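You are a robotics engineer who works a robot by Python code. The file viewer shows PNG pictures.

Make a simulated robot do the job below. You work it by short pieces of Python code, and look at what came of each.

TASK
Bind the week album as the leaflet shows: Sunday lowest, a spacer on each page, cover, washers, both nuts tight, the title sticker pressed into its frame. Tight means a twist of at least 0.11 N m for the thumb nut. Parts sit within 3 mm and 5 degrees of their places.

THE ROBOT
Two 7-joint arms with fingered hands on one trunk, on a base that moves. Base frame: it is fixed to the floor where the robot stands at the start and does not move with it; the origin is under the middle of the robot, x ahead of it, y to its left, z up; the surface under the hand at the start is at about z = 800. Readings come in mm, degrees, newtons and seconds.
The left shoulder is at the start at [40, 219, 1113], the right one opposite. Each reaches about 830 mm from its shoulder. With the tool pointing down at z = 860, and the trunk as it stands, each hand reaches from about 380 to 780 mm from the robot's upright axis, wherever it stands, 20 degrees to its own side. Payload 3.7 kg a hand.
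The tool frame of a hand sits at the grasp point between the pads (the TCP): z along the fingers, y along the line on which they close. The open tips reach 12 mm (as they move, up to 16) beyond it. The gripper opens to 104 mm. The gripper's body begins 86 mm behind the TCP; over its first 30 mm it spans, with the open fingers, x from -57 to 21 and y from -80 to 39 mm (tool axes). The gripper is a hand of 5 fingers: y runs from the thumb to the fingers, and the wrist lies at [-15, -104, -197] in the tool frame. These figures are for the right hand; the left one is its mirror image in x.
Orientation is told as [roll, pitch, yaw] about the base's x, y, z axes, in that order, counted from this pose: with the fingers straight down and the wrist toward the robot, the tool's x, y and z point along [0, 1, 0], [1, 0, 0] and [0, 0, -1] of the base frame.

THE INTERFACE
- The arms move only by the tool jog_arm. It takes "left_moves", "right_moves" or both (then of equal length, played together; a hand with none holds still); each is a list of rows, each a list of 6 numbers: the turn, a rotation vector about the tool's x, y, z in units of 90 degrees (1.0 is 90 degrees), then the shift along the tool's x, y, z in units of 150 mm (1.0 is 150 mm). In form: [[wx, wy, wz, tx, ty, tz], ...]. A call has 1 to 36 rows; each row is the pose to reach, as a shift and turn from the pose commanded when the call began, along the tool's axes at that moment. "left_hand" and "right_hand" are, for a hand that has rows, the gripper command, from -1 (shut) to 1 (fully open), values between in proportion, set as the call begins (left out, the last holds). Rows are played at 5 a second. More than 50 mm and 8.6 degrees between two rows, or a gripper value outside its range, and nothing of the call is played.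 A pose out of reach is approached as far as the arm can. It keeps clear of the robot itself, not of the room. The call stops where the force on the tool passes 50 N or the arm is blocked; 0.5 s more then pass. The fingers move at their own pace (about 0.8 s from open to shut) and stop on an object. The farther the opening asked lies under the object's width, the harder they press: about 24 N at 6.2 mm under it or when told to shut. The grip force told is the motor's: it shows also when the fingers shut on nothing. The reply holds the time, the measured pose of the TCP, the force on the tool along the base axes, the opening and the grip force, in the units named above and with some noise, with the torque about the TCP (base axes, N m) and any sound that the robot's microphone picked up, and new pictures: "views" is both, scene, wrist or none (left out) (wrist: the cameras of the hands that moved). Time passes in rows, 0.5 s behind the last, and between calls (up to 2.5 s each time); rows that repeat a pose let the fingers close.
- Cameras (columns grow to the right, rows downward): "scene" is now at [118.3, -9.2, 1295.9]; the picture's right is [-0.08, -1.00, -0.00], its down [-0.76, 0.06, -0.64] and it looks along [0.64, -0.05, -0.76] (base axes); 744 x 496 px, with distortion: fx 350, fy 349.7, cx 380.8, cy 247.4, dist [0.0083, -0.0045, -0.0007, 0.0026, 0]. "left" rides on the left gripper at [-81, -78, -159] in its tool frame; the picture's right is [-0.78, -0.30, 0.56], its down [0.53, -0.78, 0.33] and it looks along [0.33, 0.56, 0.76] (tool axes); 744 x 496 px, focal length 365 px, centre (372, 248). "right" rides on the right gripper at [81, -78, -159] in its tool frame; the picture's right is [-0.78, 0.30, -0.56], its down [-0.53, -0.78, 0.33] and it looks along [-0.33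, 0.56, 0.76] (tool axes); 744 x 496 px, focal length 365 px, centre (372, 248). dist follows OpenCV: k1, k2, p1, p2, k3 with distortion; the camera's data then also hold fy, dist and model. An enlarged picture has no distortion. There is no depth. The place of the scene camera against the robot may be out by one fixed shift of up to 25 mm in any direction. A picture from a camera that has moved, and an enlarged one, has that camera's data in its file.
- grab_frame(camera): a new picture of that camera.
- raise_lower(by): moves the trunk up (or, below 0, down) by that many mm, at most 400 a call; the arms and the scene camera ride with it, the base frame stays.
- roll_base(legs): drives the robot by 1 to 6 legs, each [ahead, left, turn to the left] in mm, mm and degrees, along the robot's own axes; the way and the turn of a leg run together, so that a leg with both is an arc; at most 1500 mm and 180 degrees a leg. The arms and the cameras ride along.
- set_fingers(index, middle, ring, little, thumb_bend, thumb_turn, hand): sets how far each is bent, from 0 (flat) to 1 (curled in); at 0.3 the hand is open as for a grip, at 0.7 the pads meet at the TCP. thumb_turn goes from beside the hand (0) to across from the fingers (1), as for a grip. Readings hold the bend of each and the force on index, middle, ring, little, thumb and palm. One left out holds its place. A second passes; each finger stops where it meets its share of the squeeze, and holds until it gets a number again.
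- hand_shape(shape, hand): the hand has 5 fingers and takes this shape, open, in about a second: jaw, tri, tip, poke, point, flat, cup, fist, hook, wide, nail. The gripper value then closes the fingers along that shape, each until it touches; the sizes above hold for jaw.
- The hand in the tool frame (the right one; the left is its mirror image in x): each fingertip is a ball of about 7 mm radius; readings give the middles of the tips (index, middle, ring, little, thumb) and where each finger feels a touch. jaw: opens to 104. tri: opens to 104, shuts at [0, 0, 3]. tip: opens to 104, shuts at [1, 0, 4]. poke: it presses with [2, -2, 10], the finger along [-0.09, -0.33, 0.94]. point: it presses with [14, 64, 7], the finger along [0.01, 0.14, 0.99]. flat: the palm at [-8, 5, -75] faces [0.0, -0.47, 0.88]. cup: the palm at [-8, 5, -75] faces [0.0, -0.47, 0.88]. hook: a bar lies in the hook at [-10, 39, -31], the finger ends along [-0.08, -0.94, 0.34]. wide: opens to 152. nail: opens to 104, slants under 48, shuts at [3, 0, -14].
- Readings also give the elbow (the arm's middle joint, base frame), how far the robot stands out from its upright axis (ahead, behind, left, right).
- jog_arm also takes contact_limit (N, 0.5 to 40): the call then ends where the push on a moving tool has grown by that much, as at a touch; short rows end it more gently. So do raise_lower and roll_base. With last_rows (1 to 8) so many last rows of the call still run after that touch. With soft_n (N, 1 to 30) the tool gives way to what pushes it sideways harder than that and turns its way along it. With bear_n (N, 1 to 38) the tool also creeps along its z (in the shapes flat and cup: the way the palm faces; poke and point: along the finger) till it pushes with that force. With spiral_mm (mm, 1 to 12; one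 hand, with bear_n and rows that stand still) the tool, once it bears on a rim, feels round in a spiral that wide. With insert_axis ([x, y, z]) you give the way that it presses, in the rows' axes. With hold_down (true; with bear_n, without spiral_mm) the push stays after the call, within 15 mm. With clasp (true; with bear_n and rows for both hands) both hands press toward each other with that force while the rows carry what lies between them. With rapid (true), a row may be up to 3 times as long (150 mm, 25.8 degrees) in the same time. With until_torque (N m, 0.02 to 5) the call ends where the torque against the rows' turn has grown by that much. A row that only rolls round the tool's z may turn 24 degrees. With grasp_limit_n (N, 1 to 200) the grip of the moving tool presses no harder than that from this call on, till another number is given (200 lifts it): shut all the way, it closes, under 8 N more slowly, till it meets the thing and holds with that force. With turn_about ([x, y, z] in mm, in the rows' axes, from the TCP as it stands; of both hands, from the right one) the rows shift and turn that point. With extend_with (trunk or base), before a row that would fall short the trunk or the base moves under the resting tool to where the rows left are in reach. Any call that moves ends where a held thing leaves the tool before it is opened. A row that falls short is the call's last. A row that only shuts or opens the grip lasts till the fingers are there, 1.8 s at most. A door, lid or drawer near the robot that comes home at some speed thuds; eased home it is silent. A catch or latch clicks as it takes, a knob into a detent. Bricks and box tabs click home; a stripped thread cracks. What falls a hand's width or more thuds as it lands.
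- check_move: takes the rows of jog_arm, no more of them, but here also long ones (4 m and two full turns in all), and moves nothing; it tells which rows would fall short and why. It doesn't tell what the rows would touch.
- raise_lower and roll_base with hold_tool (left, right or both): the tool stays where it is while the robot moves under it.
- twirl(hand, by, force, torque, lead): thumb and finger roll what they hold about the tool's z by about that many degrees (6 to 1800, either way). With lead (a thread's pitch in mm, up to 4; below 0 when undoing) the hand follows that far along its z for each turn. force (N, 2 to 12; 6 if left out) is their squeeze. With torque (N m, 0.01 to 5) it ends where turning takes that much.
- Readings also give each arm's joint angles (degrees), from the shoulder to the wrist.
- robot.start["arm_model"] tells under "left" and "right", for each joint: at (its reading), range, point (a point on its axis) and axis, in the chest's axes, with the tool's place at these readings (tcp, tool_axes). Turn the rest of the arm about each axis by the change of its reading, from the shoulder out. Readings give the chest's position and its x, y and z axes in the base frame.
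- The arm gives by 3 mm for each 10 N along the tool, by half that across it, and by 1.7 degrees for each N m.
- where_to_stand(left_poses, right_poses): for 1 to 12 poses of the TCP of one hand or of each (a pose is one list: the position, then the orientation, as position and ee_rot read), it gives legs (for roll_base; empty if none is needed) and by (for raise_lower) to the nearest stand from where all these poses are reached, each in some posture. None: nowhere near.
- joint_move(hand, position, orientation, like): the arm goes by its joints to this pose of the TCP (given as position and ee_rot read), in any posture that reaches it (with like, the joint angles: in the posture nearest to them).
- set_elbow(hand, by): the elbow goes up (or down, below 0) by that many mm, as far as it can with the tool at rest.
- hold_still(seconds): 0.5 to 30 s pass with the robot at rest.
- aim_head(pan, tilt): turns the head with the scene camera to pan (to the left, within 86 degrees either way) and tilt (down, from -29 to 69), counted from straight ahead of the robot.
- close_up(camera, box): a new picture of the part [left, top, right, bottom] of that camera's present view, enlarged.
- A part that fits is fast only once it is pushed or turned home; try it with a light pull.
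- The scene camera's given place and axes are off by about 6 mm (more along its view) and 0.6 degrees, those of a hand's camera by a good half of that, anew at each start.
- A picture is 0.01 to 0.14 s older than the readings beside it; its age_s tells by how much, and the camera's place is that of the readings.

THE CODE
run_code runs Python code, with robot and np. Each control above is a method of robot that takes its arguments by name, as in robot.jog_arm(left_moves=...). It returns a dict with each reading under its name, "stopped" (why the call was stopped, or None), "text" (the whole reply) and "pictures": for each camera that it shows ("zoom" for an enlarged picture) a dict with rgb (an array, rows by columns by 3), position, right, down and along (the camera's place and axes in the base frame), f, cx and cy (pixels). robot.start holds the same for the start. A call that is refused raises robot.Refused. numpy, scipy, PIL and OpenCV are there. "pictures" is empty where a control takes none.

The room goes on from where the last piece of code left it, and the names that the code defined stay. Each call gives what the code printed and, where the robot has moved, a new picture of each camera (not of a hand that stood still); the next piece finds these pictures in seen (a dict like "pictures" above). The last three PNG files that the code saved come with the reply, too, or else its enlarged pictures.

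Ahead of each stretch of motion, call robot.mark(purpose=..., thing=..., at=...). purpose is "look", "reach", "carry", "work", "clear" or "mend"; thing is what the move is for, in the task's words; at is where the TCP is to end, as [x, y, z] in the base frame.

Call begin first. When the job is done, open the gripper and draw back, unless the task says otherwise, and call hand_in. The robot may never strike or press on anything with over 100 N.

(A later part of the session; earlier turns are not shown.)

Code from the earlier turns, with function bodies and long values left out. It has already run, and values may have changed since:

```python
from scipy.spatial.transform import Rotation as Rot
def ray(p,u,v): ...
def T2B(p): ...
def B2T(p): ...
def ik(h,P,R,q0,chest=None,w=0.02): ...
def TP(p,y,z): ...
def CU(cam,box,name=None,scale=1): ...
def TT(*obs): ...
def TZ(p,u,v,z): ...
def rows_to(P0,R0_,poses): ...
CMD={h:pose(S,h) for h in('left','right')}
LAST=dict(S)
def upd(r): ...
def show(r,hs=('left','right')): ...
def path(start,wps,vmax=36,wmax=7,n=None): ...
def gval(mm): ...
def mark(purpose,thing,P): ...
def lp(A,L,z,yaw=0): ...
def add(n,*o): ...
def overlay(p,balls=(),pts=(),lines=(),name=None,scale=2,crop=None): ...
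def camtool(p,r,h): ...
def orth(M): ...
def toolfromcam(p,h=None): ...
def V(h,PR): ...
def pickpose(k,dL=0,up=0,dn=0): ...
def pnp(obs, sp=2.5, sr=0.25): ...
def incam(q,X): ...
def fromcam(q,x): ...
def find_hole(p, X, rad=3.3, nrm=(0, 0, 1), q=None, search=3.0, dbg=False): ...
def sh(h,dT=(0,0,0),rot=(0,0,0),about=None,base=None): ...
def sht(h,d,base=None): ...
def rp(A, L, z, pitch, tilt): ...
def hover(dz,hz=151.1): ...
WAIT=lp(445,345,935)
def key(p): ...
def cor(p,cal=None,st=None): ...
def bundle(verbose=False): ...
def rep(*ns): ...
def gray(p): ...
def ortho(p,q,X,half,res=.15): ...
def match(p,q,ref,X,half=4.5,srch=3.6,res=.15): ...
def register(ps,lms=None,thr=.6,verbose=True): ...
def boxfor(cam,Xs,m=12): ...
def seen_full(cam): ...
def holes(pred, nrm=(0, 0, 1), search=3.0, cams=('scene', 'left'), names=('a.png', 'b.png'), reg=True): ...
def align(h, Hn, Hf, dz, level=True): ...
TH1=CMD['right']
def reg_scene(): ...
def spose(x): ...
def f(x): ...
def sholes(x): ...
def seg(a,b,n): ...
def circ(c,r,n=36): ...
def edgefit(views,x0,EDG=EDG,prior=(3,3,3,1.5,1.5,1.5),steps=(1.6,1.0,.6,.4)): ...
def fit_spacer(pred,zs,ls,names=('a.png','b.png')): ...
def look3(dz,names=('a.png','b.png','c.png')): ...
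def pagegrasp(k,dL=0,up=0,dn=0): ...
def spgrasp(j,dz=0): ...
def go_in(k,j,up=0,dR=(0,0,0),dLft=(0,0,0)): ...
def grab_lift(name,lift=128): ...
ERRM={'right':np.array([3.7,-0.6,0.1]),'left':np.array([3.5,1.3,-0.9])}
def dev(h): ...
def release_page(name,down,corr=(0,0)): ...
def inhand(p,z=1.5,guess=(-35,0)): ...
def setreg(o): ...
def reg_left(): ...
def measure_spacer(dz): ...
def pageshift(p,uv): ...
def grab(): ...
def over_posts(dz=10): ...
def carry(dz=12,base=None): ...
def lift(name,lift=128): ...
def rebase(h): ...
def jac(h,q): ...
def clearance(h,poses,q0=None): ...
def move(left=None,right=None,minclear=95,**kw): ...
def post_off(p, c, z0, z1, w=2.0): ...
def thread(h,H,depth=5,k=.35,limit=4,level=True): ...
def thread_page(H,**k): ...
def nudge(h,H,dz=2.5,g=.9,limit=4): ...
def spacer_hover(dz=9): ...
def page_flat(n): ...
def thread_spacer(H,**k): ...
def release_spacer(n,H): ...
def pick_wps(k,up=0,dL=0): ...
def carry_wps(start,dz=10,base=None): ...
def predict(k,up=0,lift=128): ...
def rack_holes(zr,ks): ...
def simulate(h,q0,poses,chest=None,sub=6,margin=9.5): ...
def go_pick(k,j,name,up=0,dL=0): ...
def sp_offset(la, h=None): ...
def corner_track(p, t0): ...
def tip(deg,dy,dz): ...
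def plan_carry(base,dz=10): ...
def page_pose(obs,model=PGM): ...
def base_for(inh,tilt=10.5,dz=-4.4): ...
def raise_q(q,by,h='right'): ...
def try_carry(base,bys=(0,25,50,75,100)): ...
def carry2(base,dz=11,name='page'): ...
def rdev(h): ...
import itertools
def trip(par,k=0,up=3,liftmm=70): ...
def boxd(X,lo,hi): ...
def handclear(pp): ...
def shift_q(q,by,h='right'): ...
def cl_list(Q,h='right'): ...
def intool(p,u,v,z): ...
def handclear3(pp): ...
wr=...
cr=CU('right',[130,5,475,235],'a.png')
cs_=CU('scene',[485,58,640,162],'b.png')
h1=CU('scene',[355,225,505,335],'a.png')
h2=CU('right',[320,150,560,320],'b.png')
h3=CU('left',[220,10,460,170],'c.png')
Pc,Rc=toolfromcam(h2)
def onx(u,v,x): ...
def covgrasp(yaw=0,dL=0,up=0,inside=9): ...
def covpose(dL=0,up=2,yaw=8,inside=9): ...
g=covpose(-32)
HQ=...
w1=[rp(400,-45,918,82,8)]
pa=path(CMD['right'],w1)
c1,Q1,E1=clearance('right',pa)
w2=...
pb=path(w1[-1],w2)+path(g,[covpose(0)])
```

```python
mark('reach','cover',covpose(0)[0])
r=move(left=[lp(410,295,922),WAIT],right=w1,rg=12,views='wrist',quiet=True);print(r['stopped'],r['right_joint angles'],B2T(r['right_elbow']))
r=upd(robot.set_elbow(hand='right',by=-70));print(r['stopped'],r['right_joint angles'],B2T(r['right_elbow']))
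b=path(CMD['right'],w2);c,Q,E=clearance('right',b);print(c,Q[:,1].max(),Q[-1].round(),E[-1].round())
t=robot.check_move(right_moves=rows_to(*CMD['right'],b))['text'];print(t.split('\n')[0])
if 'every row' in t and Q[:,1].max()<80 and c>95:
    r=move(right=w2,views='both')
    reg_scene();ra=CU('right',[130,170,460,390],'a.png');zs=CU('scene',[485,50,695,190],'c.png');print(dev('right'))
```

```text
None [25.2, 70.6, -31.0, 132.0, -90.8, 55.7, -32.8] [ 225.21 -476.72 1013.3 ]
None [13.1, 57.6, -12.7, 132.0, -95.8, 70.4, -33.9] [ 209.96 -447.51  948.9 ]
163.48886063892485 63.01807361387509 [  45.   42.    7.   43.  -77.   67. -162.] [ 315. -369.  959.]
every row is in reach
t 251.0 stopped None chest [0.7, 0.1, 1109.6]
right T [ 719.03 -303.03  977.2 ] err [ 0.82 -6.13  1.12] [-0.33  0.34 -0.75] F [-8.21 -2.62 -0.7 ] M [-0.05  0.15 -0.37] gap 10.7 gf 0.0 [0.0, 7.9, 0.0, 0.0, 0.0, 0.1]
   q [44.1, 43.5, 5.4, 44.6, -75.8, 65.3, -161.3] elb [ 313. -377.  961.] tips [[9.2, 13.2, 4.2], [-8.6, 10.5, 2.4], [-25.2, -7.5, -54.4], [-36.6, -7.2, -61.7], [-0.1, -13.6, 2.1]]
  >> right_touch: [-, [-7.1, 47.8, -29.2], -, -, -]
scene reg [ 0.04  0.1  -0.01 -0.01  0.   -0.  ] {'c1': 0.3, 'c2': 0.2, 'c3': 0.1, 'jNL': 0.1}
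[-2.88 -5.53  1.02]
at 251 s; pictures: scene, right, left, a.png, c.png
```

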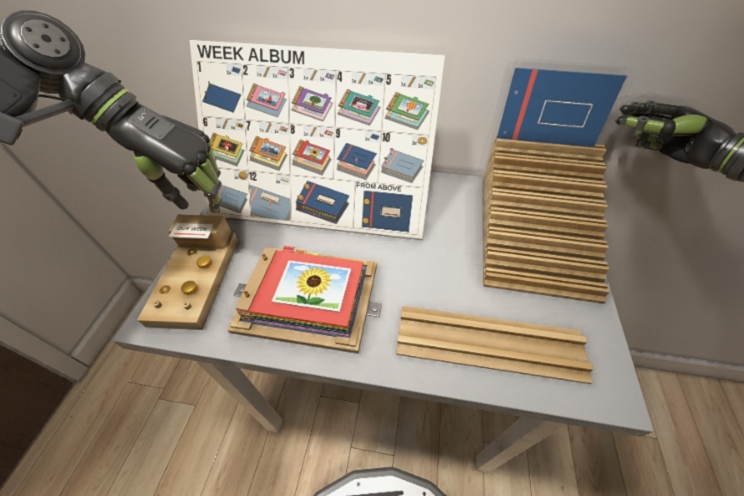

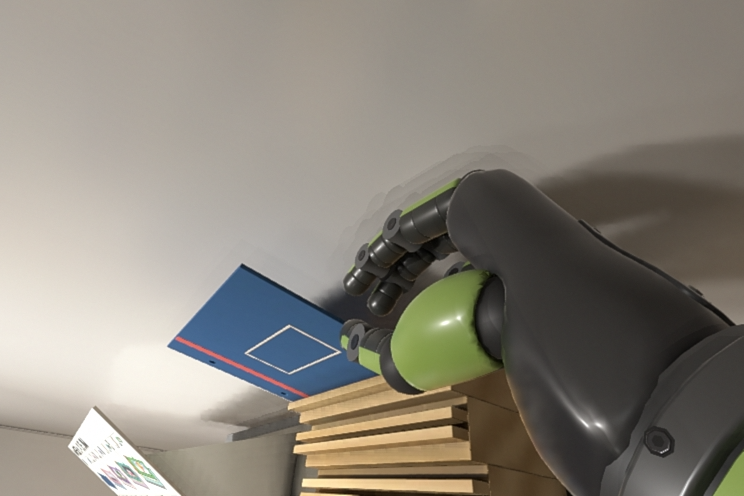

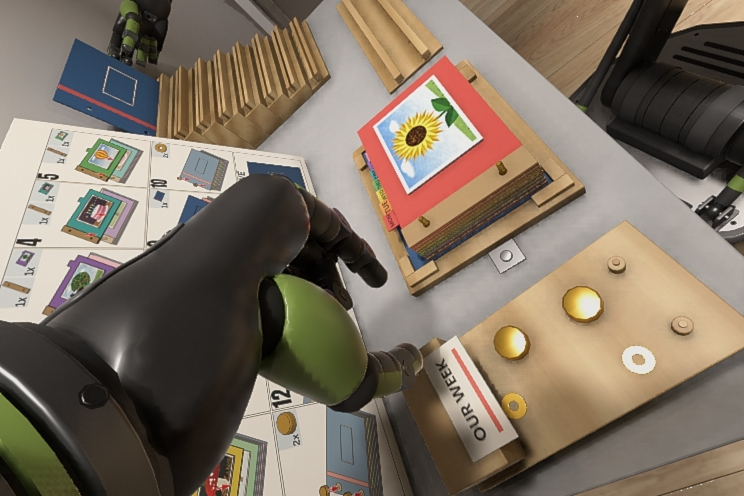

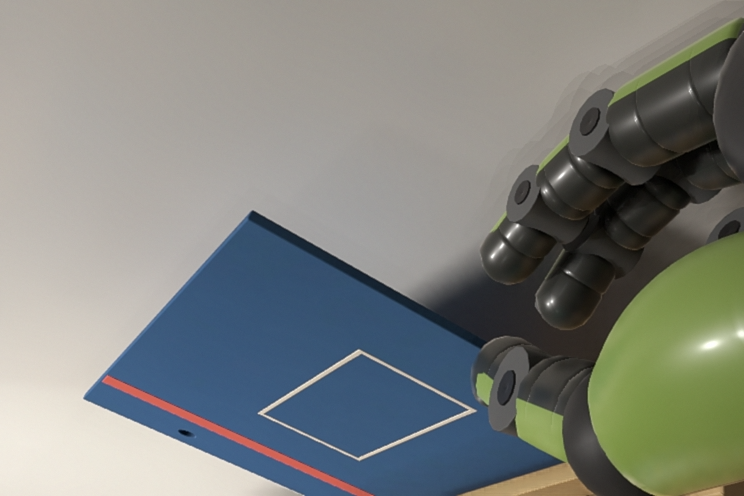

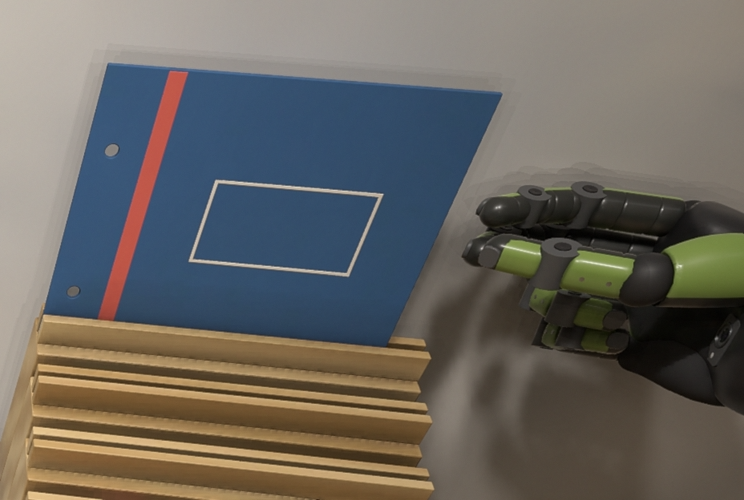

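```python
Pc,Rc=toolfromcam(ra);print(B2T(Pc),'wall',B2T(Pc+Rc@np.array([-7.1,47.8,-29.2])))
TRc,e=TT((zs,502,95),(ra,248,217));print(TRc,e,TT((zs,108,66),(ra,83,398)),TT((zs,112,150),(ra,186,433)))
t=covpose(-28,up=1,yaw=19);t=(t[0]+T2B([-3,0,0]),t[1])
mark('mend','cover',t[0])
r=move(right=[sh('right',(-4,-1,0),(0,0,-2)),t],vmax=10,views='both')
ra=CU('right',[130,170,460,390],'a.png');zs=CU('scene',[485,50,695,190],'c.png');print(dev('right'));Pc,Rc=toolfromcam(ra);print(B2T(Pc))
```

```text
[ 718.74 -302.17  978.09] wall [ 759.74 -338.51  964.42]
[ 731.32 -275.08 1038.47] [0.14 0.14] (array([ 734.15, -104.81, 1038.61]), array([0.42, 0.42])) (array([ 728.63, -116.48, 1002.36]), array([0.01, 0.01]))
t 253.0 stopped None chest [2.5, -0.1, 1110.2]
right T [ 717.06 -294.14  976.6 ] err [ 2.01 -1.24  1.51] [-0.11  0.44 -0.36] F [0.36 0.19 0.  ] M [-0.03 -0.02  0.03] gap 13.0 gf 0.1 [0.1, 0.0, 0.0, 0.0, 0.0, 0.0]
   q [30.2, 43.7, 8.4, 66.1, -83.2, 49.2, -145.7] elb [ 271. -390.  924.] tips [[9.2, 13.2, 4.2], [-8.1, 13.8, 4.0], [-25.2, -7.5, -54.4], [-36.6, -7.2, -61.7], [-0.1, -13.6, 2.1]]
[-1.69 -0.64  1.41]
[ 715.9  -293.09  979.23]
at 253 s; pictures: scene, right, a.png, c.png
```

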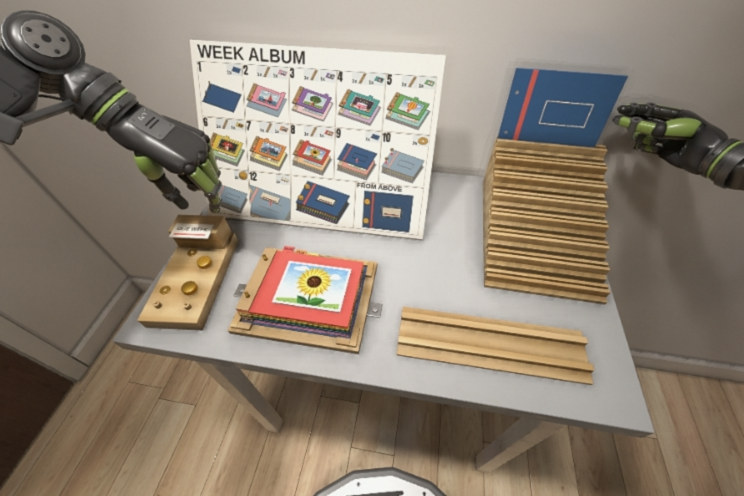

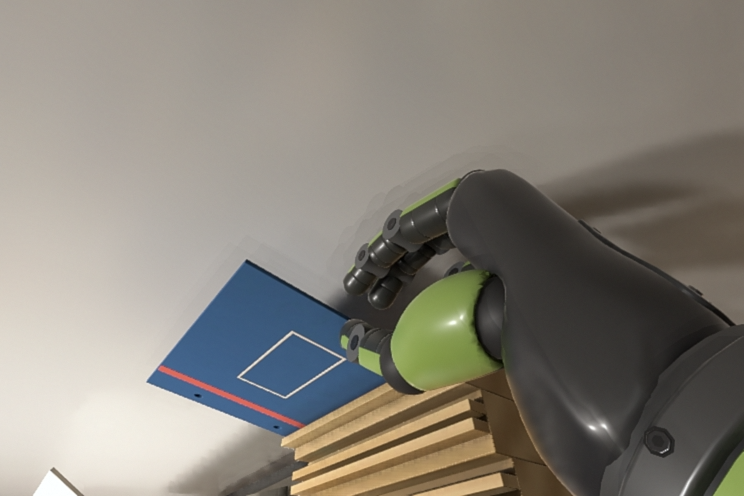

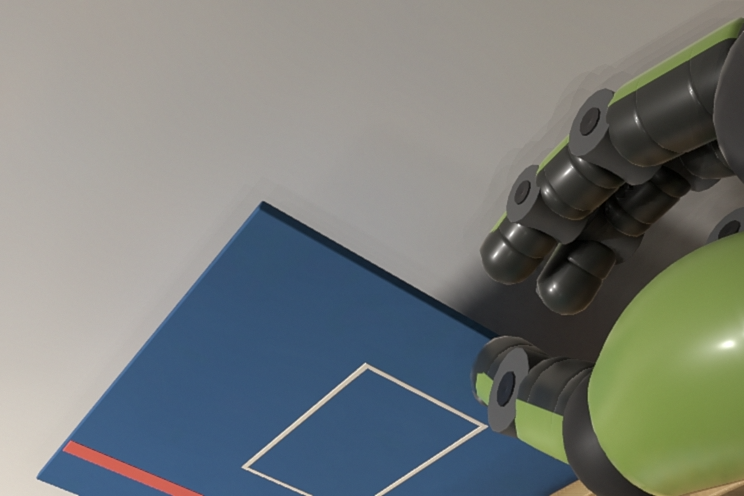

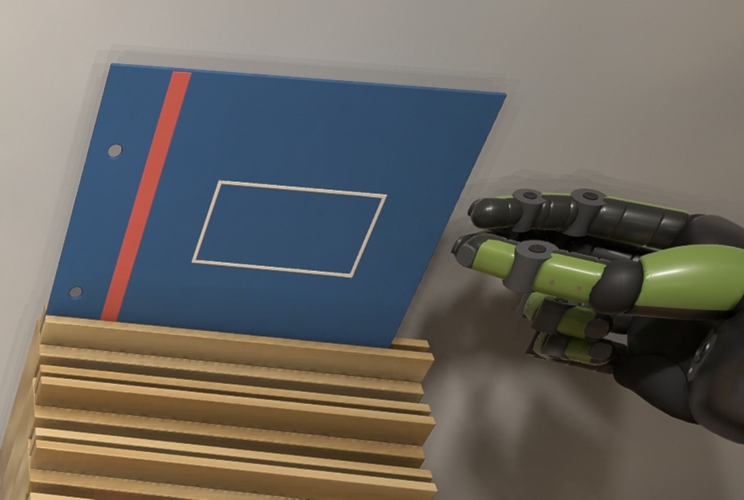

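```python
for o in [((zs,506,96),(ra,260,207)),((zs,386,195),(ra,365,362)),((zs,219,181),(ra,242,467))]: print(*TT(*o))
for i in (0,1,4): print(B2T(Pc+Rc@np.array(LAST['right_fingertips'][i])))
print(B2T(Pc+Rc@np.array([-7.1,50,-29.2])))
print(B2T(CMD['right'][0]))
```

```text
[ 730.8  -274.75 1038.87] [0.25 0.25]
[ 724.45 -242.86  993.34] [0.18 0.18]
[ 725.39 -167.1   993.47] [0.21 0.21]
[ 731.04 -293.53  986.1 ]
[ 728.77 -293.9   968.94]
[ 703.92 -286.58  981.08]
[ 751.7  -337.27  966.19]
[ 715.05 -292.9   975.09]
at 253 s; pictures: none, as the robot has not moved
```

```python
Rx=CMD['right'][1][:,0];Rn=Rot.from_rotvec(-np.radians(5)*Rx).as_matrix()@CMD['right'][1];P0=CMD['right'][0]
print(B2T(Rn[:,2]))
wp=[(P0+T2B([3.9,5,-2]),Rn),(P0+T2B([3.9,14,-2.5]),Rn),(P0+T2B([3.9,27.5,-2.5]),Rn)]
mark('reach','cover',wp[-1][0])
r=move(right=wp,vmax=7,contact_limit=3,views='both')
ra=CU('right',[130,170,460,390],'a.png');zs=CU('scene',[485,50,695,190],'c.png');print(dev('right'));Pc,Rc=toolfromcam(ra);print(B2T(Pc))
```

```text
[ 0.4   0.91 -0.06]
t 254.9 stopped None chest [2.5, -0.1, 1110.2]
right T [ 720.72 -266.9   972.9 ] err [ 1.77 -1.5   0.31] [-0.25  0.51 -0.49] F [-0.63  0.46  0.4 ] M [-0.02  0.    0.  ] gap 13.0 gf 0.0 [0.0, 0.0, 0.0, 0.0, 0.0, 0.1]
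   q [26.1, 43.4, 5.0, 75.4, -92.4, 39.2, -133.4] elb [ 257. -390.  915.] tips [[9.2, 13.2, 4.2], [-8.1, 13.8, 4.0], [-25.2, -7.5, -54.4], [-36.6, -7.2, -61.7], [-0.1, -13.6, 2.1]]
[-1.93 -0.9   0.21]
[ 718.43 -267.17  976.19]
at 255 s; pictures: scene, right, a.png, c.png
```

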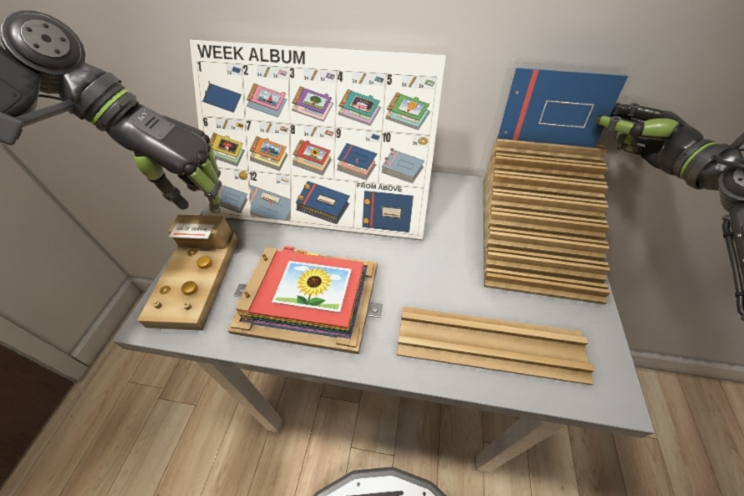

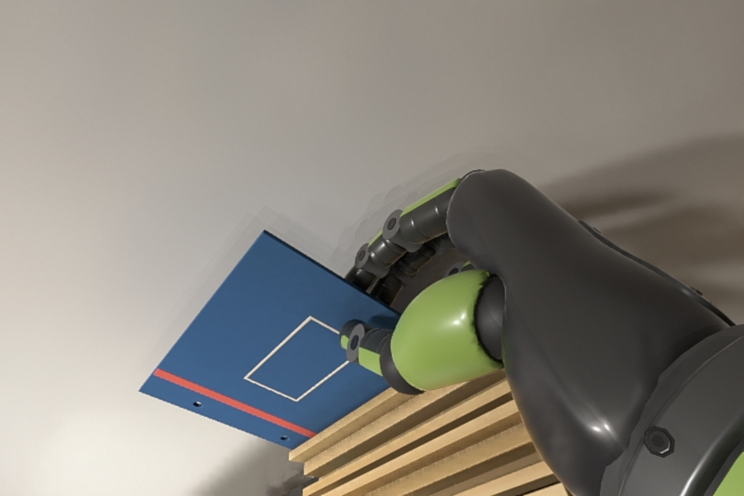

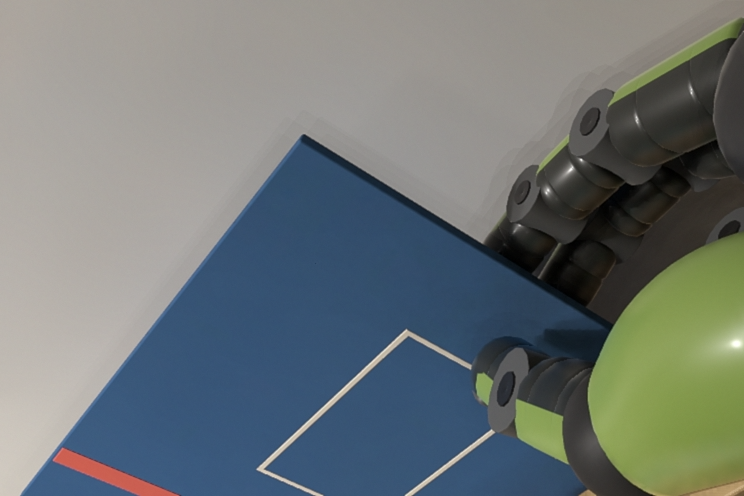

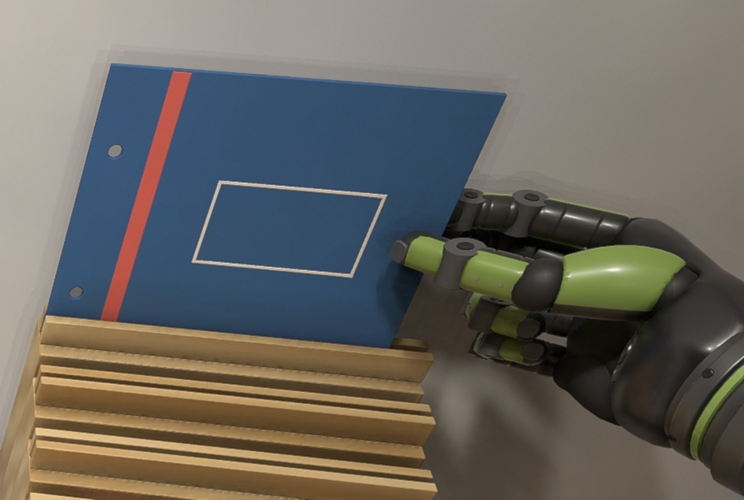

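```python
def covR(pitch,yaw):
    R=rp(0,0,0,pitch,0)[1];return Rot.from_rotvec(-np.radians(yaw)*R[:,0]).as_matrix()@R
P0=CMD['right'][0]
wp=[(P0+T2B([-4.5,.3,0]),covR(4,21)),(P0+T2B([-8,.8,0]),covR(-2,15)),(P0+T2B([-9.5,1,0]),covR(-4,9))]
for P_,R_ in path(CMD['right'],wp,vmax=4): print(B2T(P_).round(1),(B2T(P_+R_@np.array([-9,50,-29.2]))[0]+718.9-B2T(P0)[0]).round(1))
c,Q,E=clearance('right',path(CMD['right'],wp));print(Q[-1].round())
mark('work','cover',wp[-1][0])
r=move(right=wp,vmax=4,contact_limit=4,views='both')
ra=CU('right',[130,170,460,390],'a.png');zs=CU('scene',[485,50,695,190],'c.png');print(dev('right'));Pc,Rc=toolfromcam(ra);print(B2T(Pc))
```

```text
[ 717.2 -265.3  972.6] 750.2
[ 714.  -265.1  972.6] 750.0
[ 711.3 -264.6  972.6] 751.6
[ 709.9 -264.5  972.6] 753.6
[ 709.5 -264.4  972.6] 754.7
[  40.   29.   28.   52.  -90.   70. -172.]
Traceback (most recent call last):
  File "code167", line 8, in <module>
    r=move(right=wp,vmax=4,contact_limit=4,views='both')
  File "code60", line 17, in move
    if c<minclear: raise RuntimeError(f'{h} elbow clearance {c:.0f}')
                   ^^^^^^^^^^^^^^^^^^^^^^^^^^^^^^^^^^^^^^^^^^^^^^^^^^
RuntimeError: right elbow clearance 91
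at 255 s; pictures: none, as the robot has not moved
```

```python
for pit,yw,dA in [(-4,12,-9.5),(0,9,-9.5),(0,12,-8),(2,10,-8.5),(3,8,-9.5),(5,7,-10)]:
    wp=[(P0+T2B([-4.5,.3,0]),covR(6,21)),(P0+T2B([dA,1,0]),covR(pit,yw))];pp=path(CMD['right'],wp,vmax=4)
    c,Q,E=clearance('right',pp);print(pit,yw,dA,round(c),Q[-1].round(),E[-1].round(),max((B2T(P_+R_@np.array([-9,50,-29.2]))[0]+718.9-B2T(P0)[0]).round(1) for P_,R_ in pp))
```

```text
-4 12 -9.5 97 [  37.   28.   28.   57.  -89.   66. -170.] [ 304. -314.  903.] 752.8
0 9 -9.5 110 [  39.   31.   25.   54.  -89.   68. -167.] [ 310. -325.  916.] 754.2
0 12 -8 106 [  36.   32.   22.   58.  -87.   62. -164.] [ 298. -331.  907.] 753.7
2 10 -8.5 118 [  37.   35.   18.   56.  -84.   63. -163.] [ 301. -341.  916.] 754.2
3 8 -9.5 124 [  39.   35.   18.   53.  -85.   66. -164.] [ 307. -340.  923.] 754.3
5 7 -10 125 [  39.   38.   11.   52.  -78.   64. -163.] [ 304. -355.  932.] 754.0
at 255 s; pictures: none, as the robot has not moved
```

```python
wp=[(P0+T2B([-4.5,.3,0]),covR(6,21)),(P0+T2B([-8.5,1,0]),covR(2,10))]
mark('work','cover',wp[-1][0])
r=move(right=wp,vmax=4,contact_limit=4,views='both')
ra=CU('right',[130,170,460,390],'a.png');zs=CU('scene',[485,50,695,190],'c.png');print(dev('right'));Pc,Rc=toolfromcam(ra);print(B2T(Pc))
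```

```text
t 256.3 stopped None chest [2.7, -0.1, 1110.2]
right T [ 710.44 -266.11  975.4 ] err [-0.01 -1.71  2.81] [-0.09  0.35 -0.49] F [-0.63  0.05  0.3 ] M [-0.04  0.01  0.02] gap 13.0 gf 0.0 [0.0, 0.0, 0.0, 0.0, 0.1, 0.1]
   q [35.1, 39.5, 9.3, 57.5, -74.5, 57.4, -163.0] elb [ 292. -363.  922.] tips [[9.2, 13.2, 4.2], [-8.1, 13.8, 4.0], [-25.2, -7.5, -54.4], [-36.6, -7.2, -61.7], [-0.1, -13.6, 2.1]]
[-3.71 -1.11  2.71]
[ 710.11 -263.92  974.99]
at 256 s; pictures: scene, right, a.png, c.png
```

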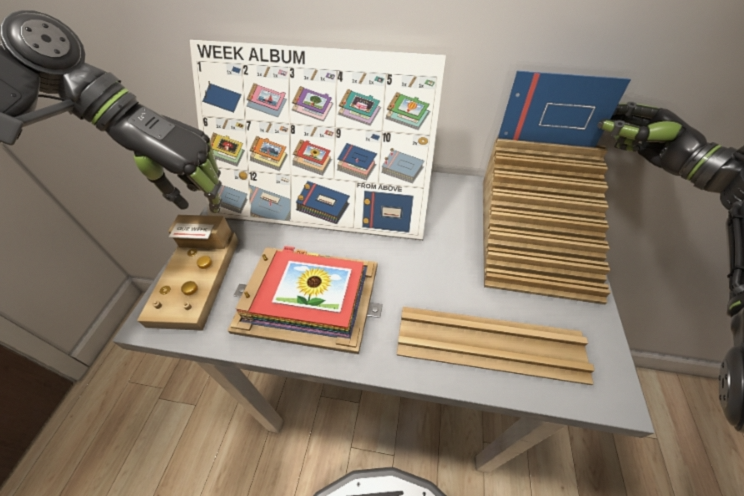

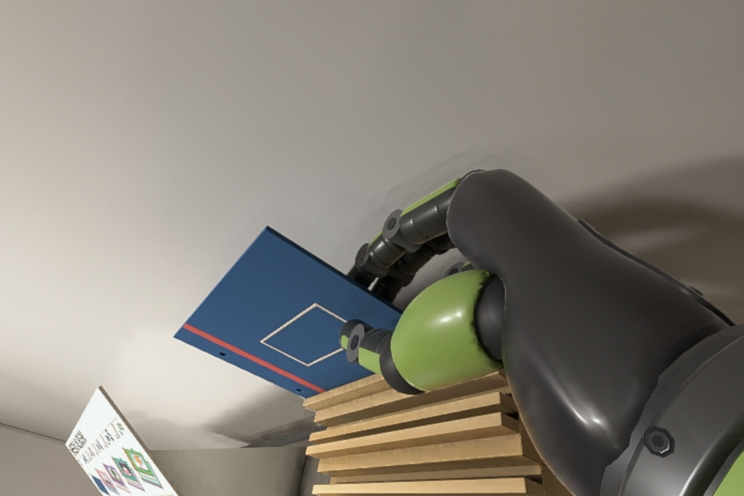

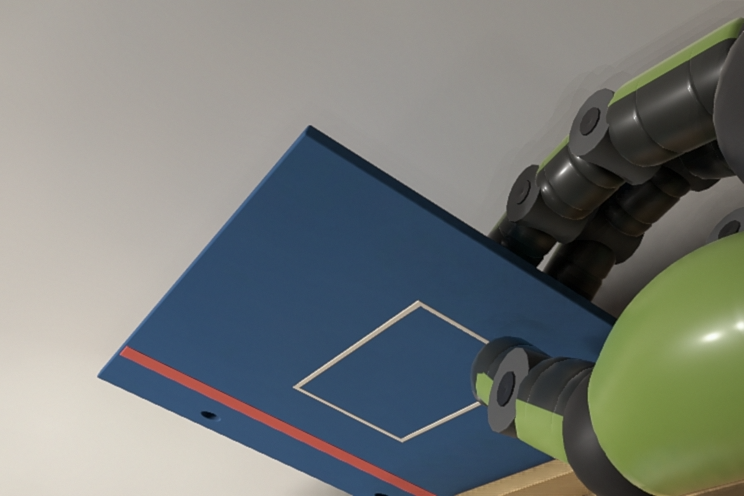

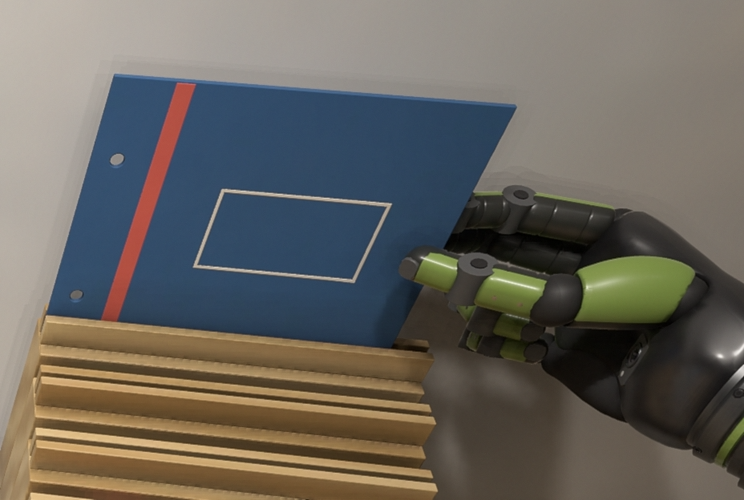

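```python
print(*TT((zs,516,107),(ra,306,132)),*TT((zs,114,77),(ra,97,376)),*TT((zs,117,160),(ra,209,415)))
P0=CMD['right'][0]
r=move(right=[(P0,covR(2,10)),(P0,covR(2,8.5)),(P0,covR(2,7)),(P0,covR(2,6))],raw=True,rg=0,grasp_limit_n=22,views='both')
ra=CU('right',[130,170,460,390],'a.png');zs=CU('scene',[485,50,695,190],'c.png')
```

```text
[ 716.49 -274.08 1039.54] [0.71 0.71] [ 719.14 -104.22 1039.94] [0.12 0.12] [ 717.28 -116.06 1003.29] [0.23 0.23]
t 258.0 stopped None chest [2.8, -0.2, 1110.2]
right T [ 711.55 -266.46  972.9 ] err [ 1.1  -2.06  0.31] [-0.22  0.64 -0.58] F [-0.95 -0.75 -0.1 ] M [-0.05  0.07 -0.02] gap 0.0 gf 21.9 [13.2, 8.6, 0.0, 0.0, 23.0, 0.0]
   q [39.8, 39.7, 7.9, 50.4, -73.0, 63.3, -166.9] elb [ 303. -364.  938.] tips [[13.4, 3.4, 3.1], [-6.9, 5.5, 2.1], [-25.3, -7.0, -61.7], [-36.4, -8.0, -67.8], [1.3, -7.0, 2.4]]
  >> right_touch: [[12.0, -1.2, 2.7], [-7.5, 1.0, 2.4], -, -, [2.0, -3.1, 2.6]]
at 258 s; pictures: scene, right, a.png, c.png
```

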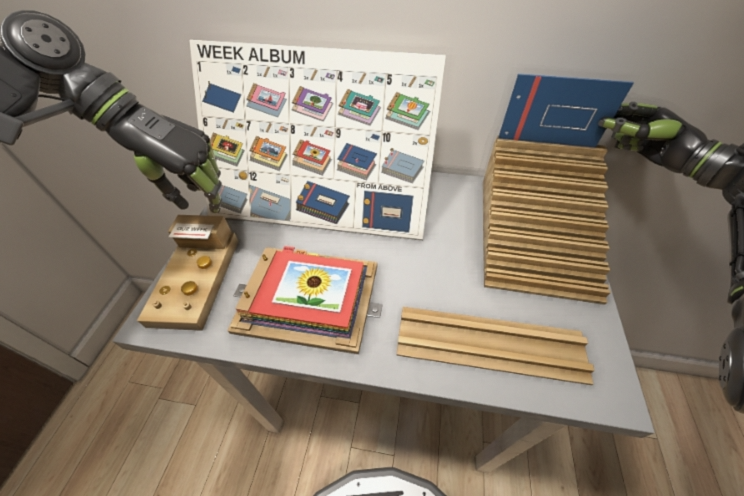

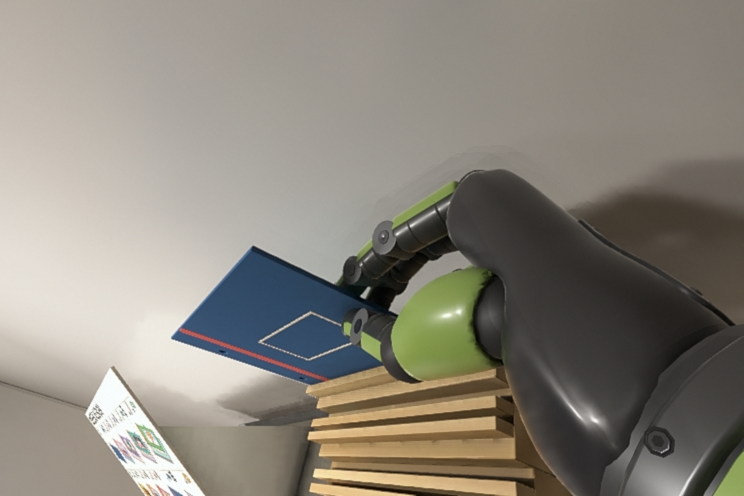

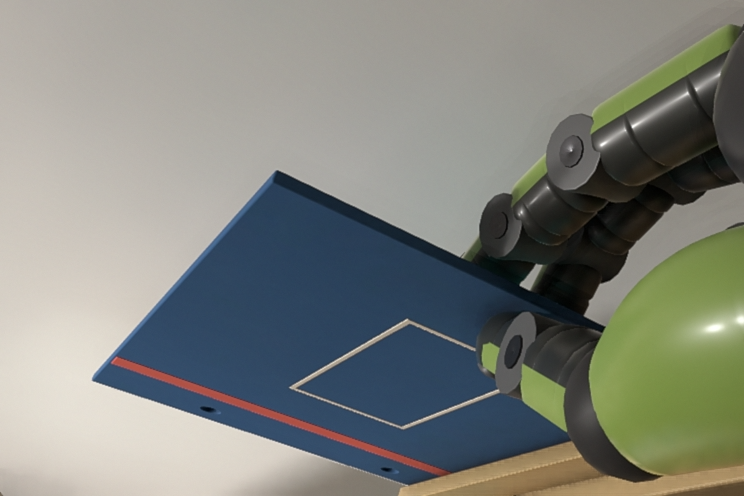

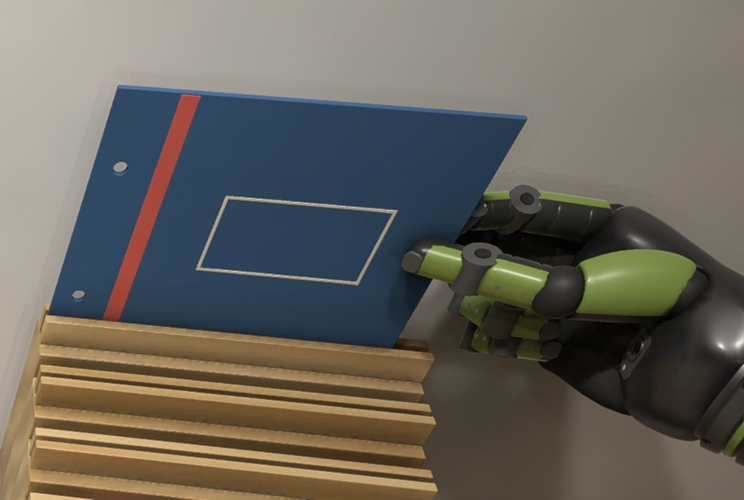

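```python
wp=[(P0+T2B([-.5,0,16]),covR(2,6)),(P0+T2B([-4,0,32]),covR(2,6)),(P0+T2B([-48,0,48]),covR(6,4))]
c,Q,E=clearance('right',path(CMD['right'],wp));print(c,Q[-1].round())
mark('carry','cover',hover(12)[0])
r=move(right=wp,vmax=14,contact_limit=6,views='both')
ra=CU('right',[130,190,460,410],'a.png');zs=CU('scene',[485,30,695,170],'c.png')
```

```text
149.21673881037358 [  30.   46.   10.   69.  -72.   63. -150.]
t 261.8 stopped None chest [2.4, -0.3, 1110.2]
right T [ 663.78 -265.55 1023.6 ] err [ 1.33 -1.15  3.01] [-0.64  0.56 -0.3 ] F [-0.27 -0.17 -0.7 ] M [-0.01  0.01  0.  ] gap 0.0 gf 22.2 [12.8, 9.6, 0.0, 0.0, 22.3, 0.0]
   q [30.1, 46.7, 9.5, 70.1, -72.5, 61.7, -148.6] elb [ 267. -400.  934.] tips [[11.5, 4.4, 3.4], [-14.1, 3.5, 2.6], [-25.2, -3.4, -63.9], [-37.0, -5.4, -71.0], [1.4, -6.9, 2.9]]
  >> right_touch: [[11.0, 0.2, 3.7], [-12.7, 0.6, 2.6], -, -, [1.0, -3.0, 3.9]]
at 262 s; pictures: scene, right, a.png, c.png
```

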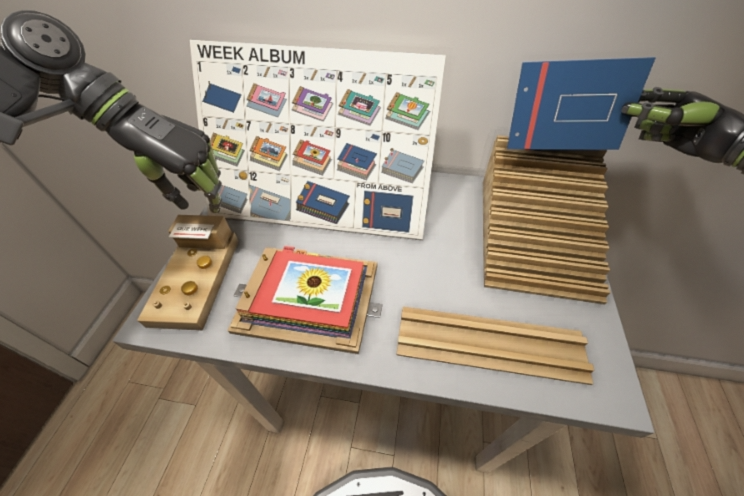

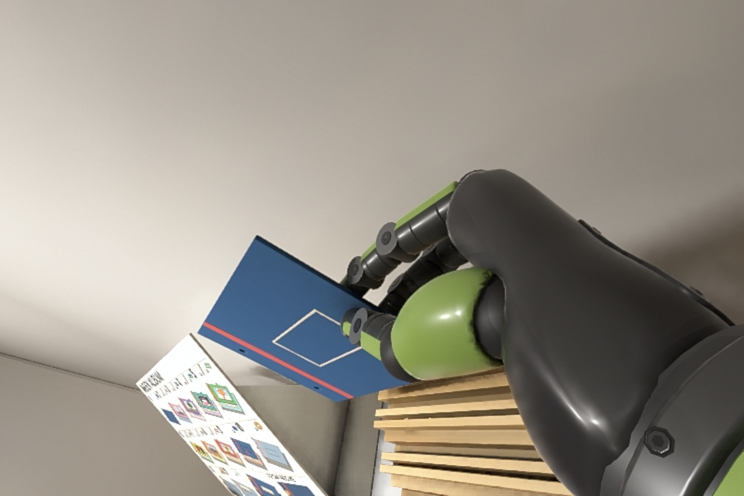

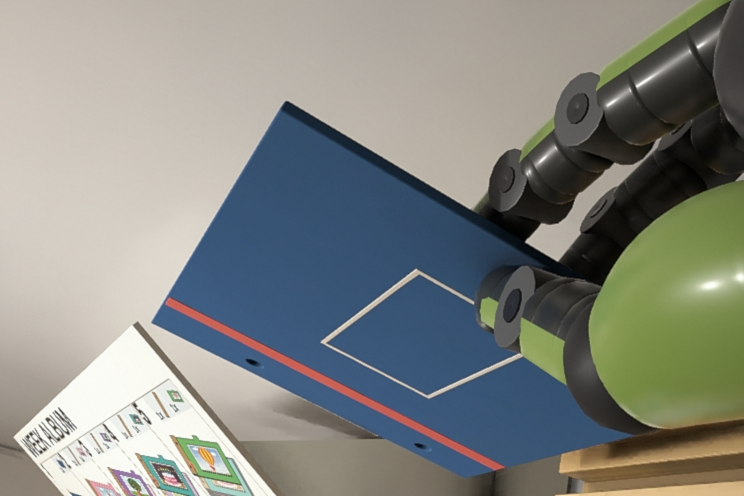

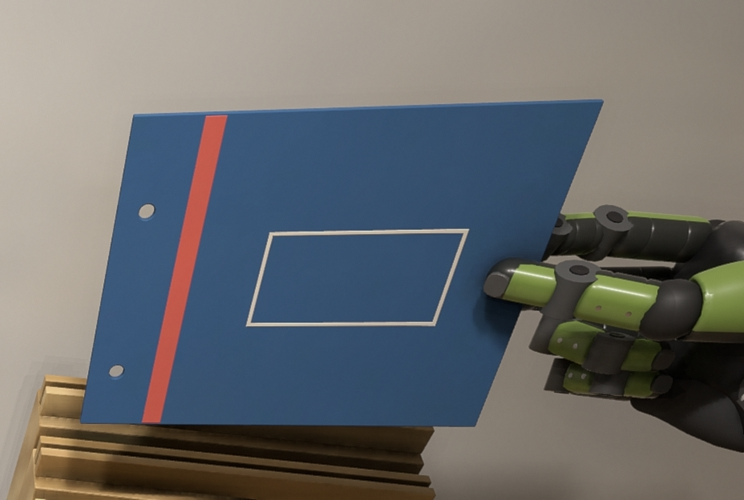

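```python
CVM={'hf':(35,0,0),'hn':(-35,0,0),'TL':(71.8,11.8,0),'TR':(71.8,-158.4,0),'BL':(-59.5,11.8,0),'BR':(-59.5,-158.4,0),'fTL':(25.6,-50.6,0),'fTR':(25.6,-126.9,0),'fBR':(-14.3,-126.9,0),'fBL':(-14.3,-50.6,0)}
obs=[(zs,'TL',133,116),(zs,'TR',604,101),(zs,'BR',475,426),(zs,'BL',81,423),(zs,'hf',147,211),(zs,'hn',116,371),(zs,'fTL',269,232),(zs,'fTR',470,229),(zs,'fBR',435,326),(zs,'fBL',246,326),
     (ra,'TR',282,108),(ra,'TL',151,322),(ra,'BL',466,479),(ra,'hf',254,363),(ra,'hn',423,447),(ra,'fTL',320,342),(ra,'fTR',416,268),(ra,'fBL',430,399)]
inh=page_pose(obs,CVM);print(inh[0],np.degrees(Rot.from_matrix(inh[1]).as_rotvec()))
base=base_for(inh,tilt=10);print(B2T(base[0]),B2T(TH1[0]),B2T(np.degrees(Rot.from_matrix(base[1]@TH1[1].T).as_rotvec())))
mid=sh('right',(18,-95,112),base=base)
for AA,zz,pp_ in itertools.product((490,510),(1000,1015),(42,30)):
    b=path(CMD['right'],[rp(AA,-215,zz,pp_,2),mid]);c,Q,E=clearance('right',b)
    X=np.array([B2T(P+R@(inh[0]+inh[1]@np.array(CVM[n]))) for P,R in b for n in('TL','BL','TR','BR')])
    print(AA,zz,pp_,round(c),Q[-1].round(),E[-1].round(),Q[:,1].max().round(),X[:,2].min().round(),boxd(X,[548,10,800],[700,500,1100]).round())
```

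```text
res 2.9 [-16.58   2.22 -16.34   3.84   2.17   4.93  -0.19  -0.53  -0.77]
[-18.15 -14.49 148.3 ] [93.76 -2.18  5.63]
[391.8  109.15 880.03] [386.05 109.15 882.63] [-3.88 -2.51 -2.7 ]
490 1000 42 161 [ 48.  49. -32. 132. -96.  85.  -6.] [ 312. -388.  978.] 76.0 942.0 43.0
490 1000 30 158 [ 48.  50. -33. 132. -96.  84.  -6.] [ 313. -390.  982.] 78.0 936.0 50.0
490 1015 42 162 [-33. 135.  27. 132. -51.  19. -30.] [ 280. -382. 1294.] 135.0 944.0 43.0
490 1015 30 159 [ 49.  50. -34. 132. -95.  83.  -6.] [ 313. -392.  985.] 82.0 944.0 50.0
510 1000 42 162 [ 49.  50. -34. 132. -95.  83.  -6.] [ 313. -392.  985.] 77.0 942.0 31.0
510 1000 30 159 [ 48.  50. -33. 132. -96.  84.  -6.] [ 312. -390.  981.] 75.0 936.0 39.0
510 1015 42 163 [ 50.  51. -35. 132. -95.  82.  -6.] [ 313. -394.  988.] 79.0 945.0 31.0
510 1015 30 160 [ 49.  50. -34. 132. -96.  83.  -6.] [ 313. -392.  984.] 78.0 944.0 39.0
at 262 s; pictures: none, as the robot has not moved
```

```python
wr=[rp(500,-215,992,38,2),mid];b=path(CMD['right'],wr,vmax=36,wmax=6.5);c,Q,E=clearance('right',b);print(round(c),Q[:,1].max(),Q[-1].round());assert Q[:,1].max()<80
mark('carry','cover',base[0])
r=move(right=wr,vmax=36,wmax=6.5,quiet=True,views='wrist');print(r['stopped'],r['right_joint angles'],B2T(r['right_elbow']),r['right_finger forces'],r['right_touch'])
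zs=CU('scene',[260,130,530,310],'a.png');ra=CU('right',[130,190,460,410],'b.png')
```

```text
160 80.02311931832591 [ 49.  50. -34. 132. -95.  83.  -6.]
Traceback (most recent call last):
  File "code173", line 1, in <module>
    wr=[rp(500,-215,992,38,2),mid];b=path(CMD['right'],wr,vmax=36,wmax=6.5);c,Q,E=clearance('right',b);print(round(c),Q[:,1].max(),Q[-1].round());assert Q[:,1].max()<80
                                                                                                                                                         ^^^^^^^^^^^^^^^
AssertionError
at 262 s; pictures: none, as the robot has not moved
```

```python
best=[]
for AA,LL,zz,pp_,mz in itertools.product((500,520),(-215,-190),(975,990),(38,28),(112,95)):
    m_=sh('right',(18,-95,mz),base=base);wr=[rp(AA,LL,zz,pp_,2),m_];b=path(CMD['right'],wr,vmax=36,wmax=6.5);c,Q,E=clearance('right',b)
    X=np.array([B2T(P+R@(inh[0]+inh[1]@np.array(CVM[n]))) for P,R in b for n in('TL','BL','TR','BR')])
    d1=boxd(X,[548,10,800],[700,500,1100]);d2=min(x[2]-(921-(715-x[0])*.407) for x in X if x[1]<-95 and x[0]>460)
    if d1>25 and d2>20: best.append((Q[:,1].max().round(),round(c),round(d1),round(d2),AA,LL,zz,pp_,mz))
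best.sort();print(best[:5]);_,_,_,_,AA,LL,zz,pp_,mz=best[0];assert best[0][0]<76
mid=sh('right',(18,-95,mz),base=base);wr=[rp(AA,LL,zz,pp_,2),mid]
mark('carry','cover',base[0])
r=move(right=wr,vmax=36,wmax=6.5,quiet=True,views='wrist');print(r['stopped'],r['right_joint angles'],B2T(r['right_elbow']),r['right_finger forces'],r['right_touch'])
zs=CU('scene',[260,140,530,320],'a.png');ra=CU('right',[130,190,460,410],'b.png')
```

```text
[(np.float64(66.0), 156, 27, 52, 520, -190, 975, 28, 95), (np.float64(66.0), 156, 27, 52, 520, -190, 975, 28, 112), (np.float64(67.0), 156, 40, 53, 500, -190, 975, 28, 95), (np.float64(67.0), 156, 40, 53, 500, -190, 975, 28, 112), (np.float64(67.0), 157, 27, 54, 520, -190, 990, 28, 95)]
None [43.9, 46.5, -30.0, 131.4, -99.0, 86.7, -6.9] [ 308.27 -380.    961.3 ] [9.5, 12.0, 0.1, 0.1, 21.1, 0.0] [[8.3, -2.3, 3.6], [-7.7, 2.1, 3.7], None, None, [-1.4, -2.9, 1.7]]
at 266 s; pictures: scene, right, a.png, b.png
```

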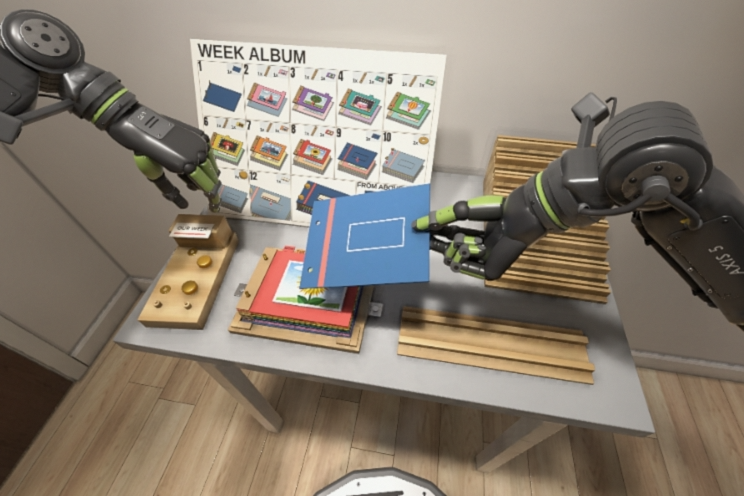

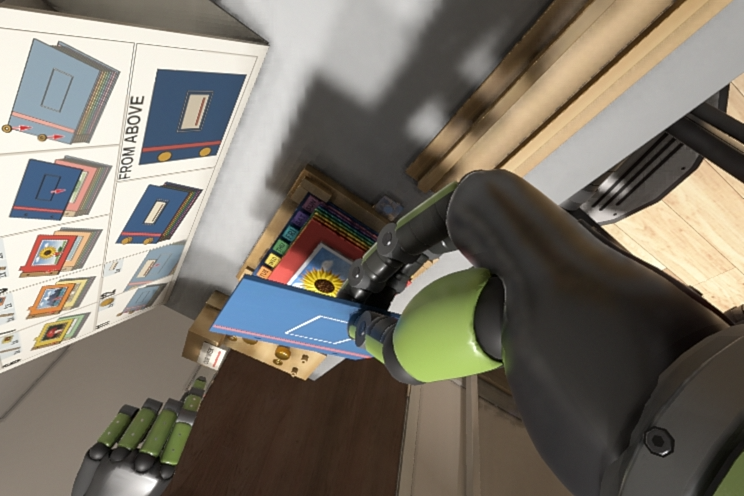

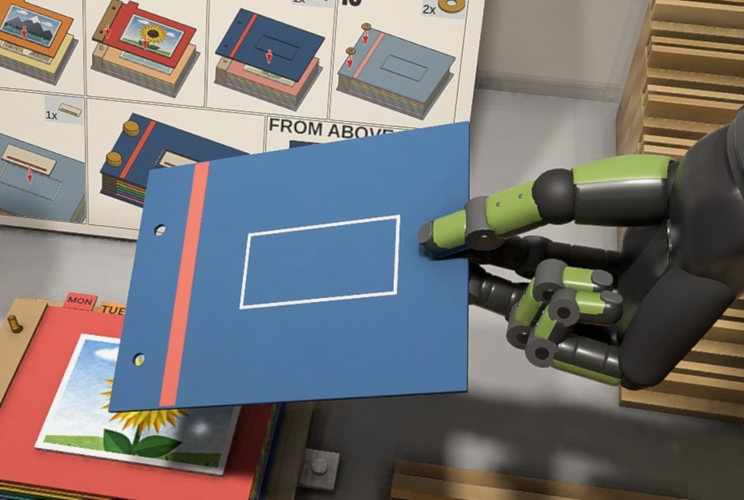

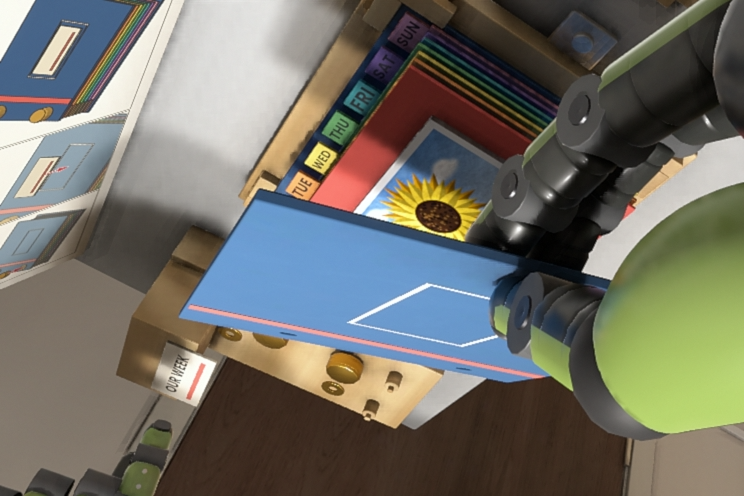

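```python
obs=[(zs,'TL',149,171),(zs,'TR',469,122),(zs,'BR',467,390),(zs,'BL',110,410),(zs,'hf',160,230),(zs,'hn',139,359),(zs,'fTL',248,234),(zs,'fTR',400,215),(zs,'fBR',396,294),(zs,'fBL',240,309),
     (ra,'TR',255,197),(ra,'TL',179,317),(ra,'BL',503,382),(ra,'hf',288,334),(ra,'hn',464,369),(ra,'fTL',347,322),(ra,'fTR',428,283),(ra,'fBL',462,347)]
inh=page_pose(obs,CVM);print(inh[0],np.degrees(Rot.from_matrix(inh[1]).as_rotvec()))
base=base_for(inh,tilt=10);print(B2T(base[0]),B2T(TH1[0]),B2T(np.degrees(Rot.from_matrix(base[1]@TH1[1].T).as_rotvec())))
print(LAST['right_fingertips'])
end=sh('right',(0,0,18),base=base);w2=[sh('right',(3,-25,50),base=base),end];pp=path(CMD['right'],w2);pp+=path(end,[sh('right',(0,0,-26),base=end)])
for by in range(0,100,15):
    c,Q,E=clearance('right',pp,raise_q(LAST['right_joint angles'],by));print(by,round(c),Q[-1].round(),E[-1].round())
```

```text
res 3.4 [-25.04   2.73  -8.77  -3.4  -13.73   6.31  -0.93  -0.47  -1.  ]
[-25.02   8.57 147.56] [ 86.04 -15.6   -5.77]
[395.2  109.44 879.61] [386.05 109.15 882.63] [ 3.68 12.77 -6.78]
[[9.1, 2.3, 3.4], [-5.6, 6.9, 2.8], [-25.2, -3.4, -63.9], [-37.0, -5.4, -71.0], [-1.8, -6.8, 1.7]]
0 82 [  31.   33.  -41.  121. -113.   72.   -4.] [ 279. -321.  884.]
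15 97 [  34.   35.  -45.  121. -112.   69.   -3.] [ 288. -330.  897.]
30 112 [  37.   38.  -49.  121. -110.   65.   -1.] [ 297. -338.  910.]
45 127 [  40.   40.  -53.  121. -109.   62.    0.] [ 305. -345.  924.]
60 142 [  44.   42.  -58.  121. -108.   59.    2.] [ 313. -351.  939.]
75 159 [  48.   43.  -63.  121. -107.   55.    3.] [ 321. -356.  955.]
90 173 [  52.   45.  -68.  121. -106.   52.    4.] [ 329. -359.  971.]
at 266 s; pictures: none, as the robot has not moved
```

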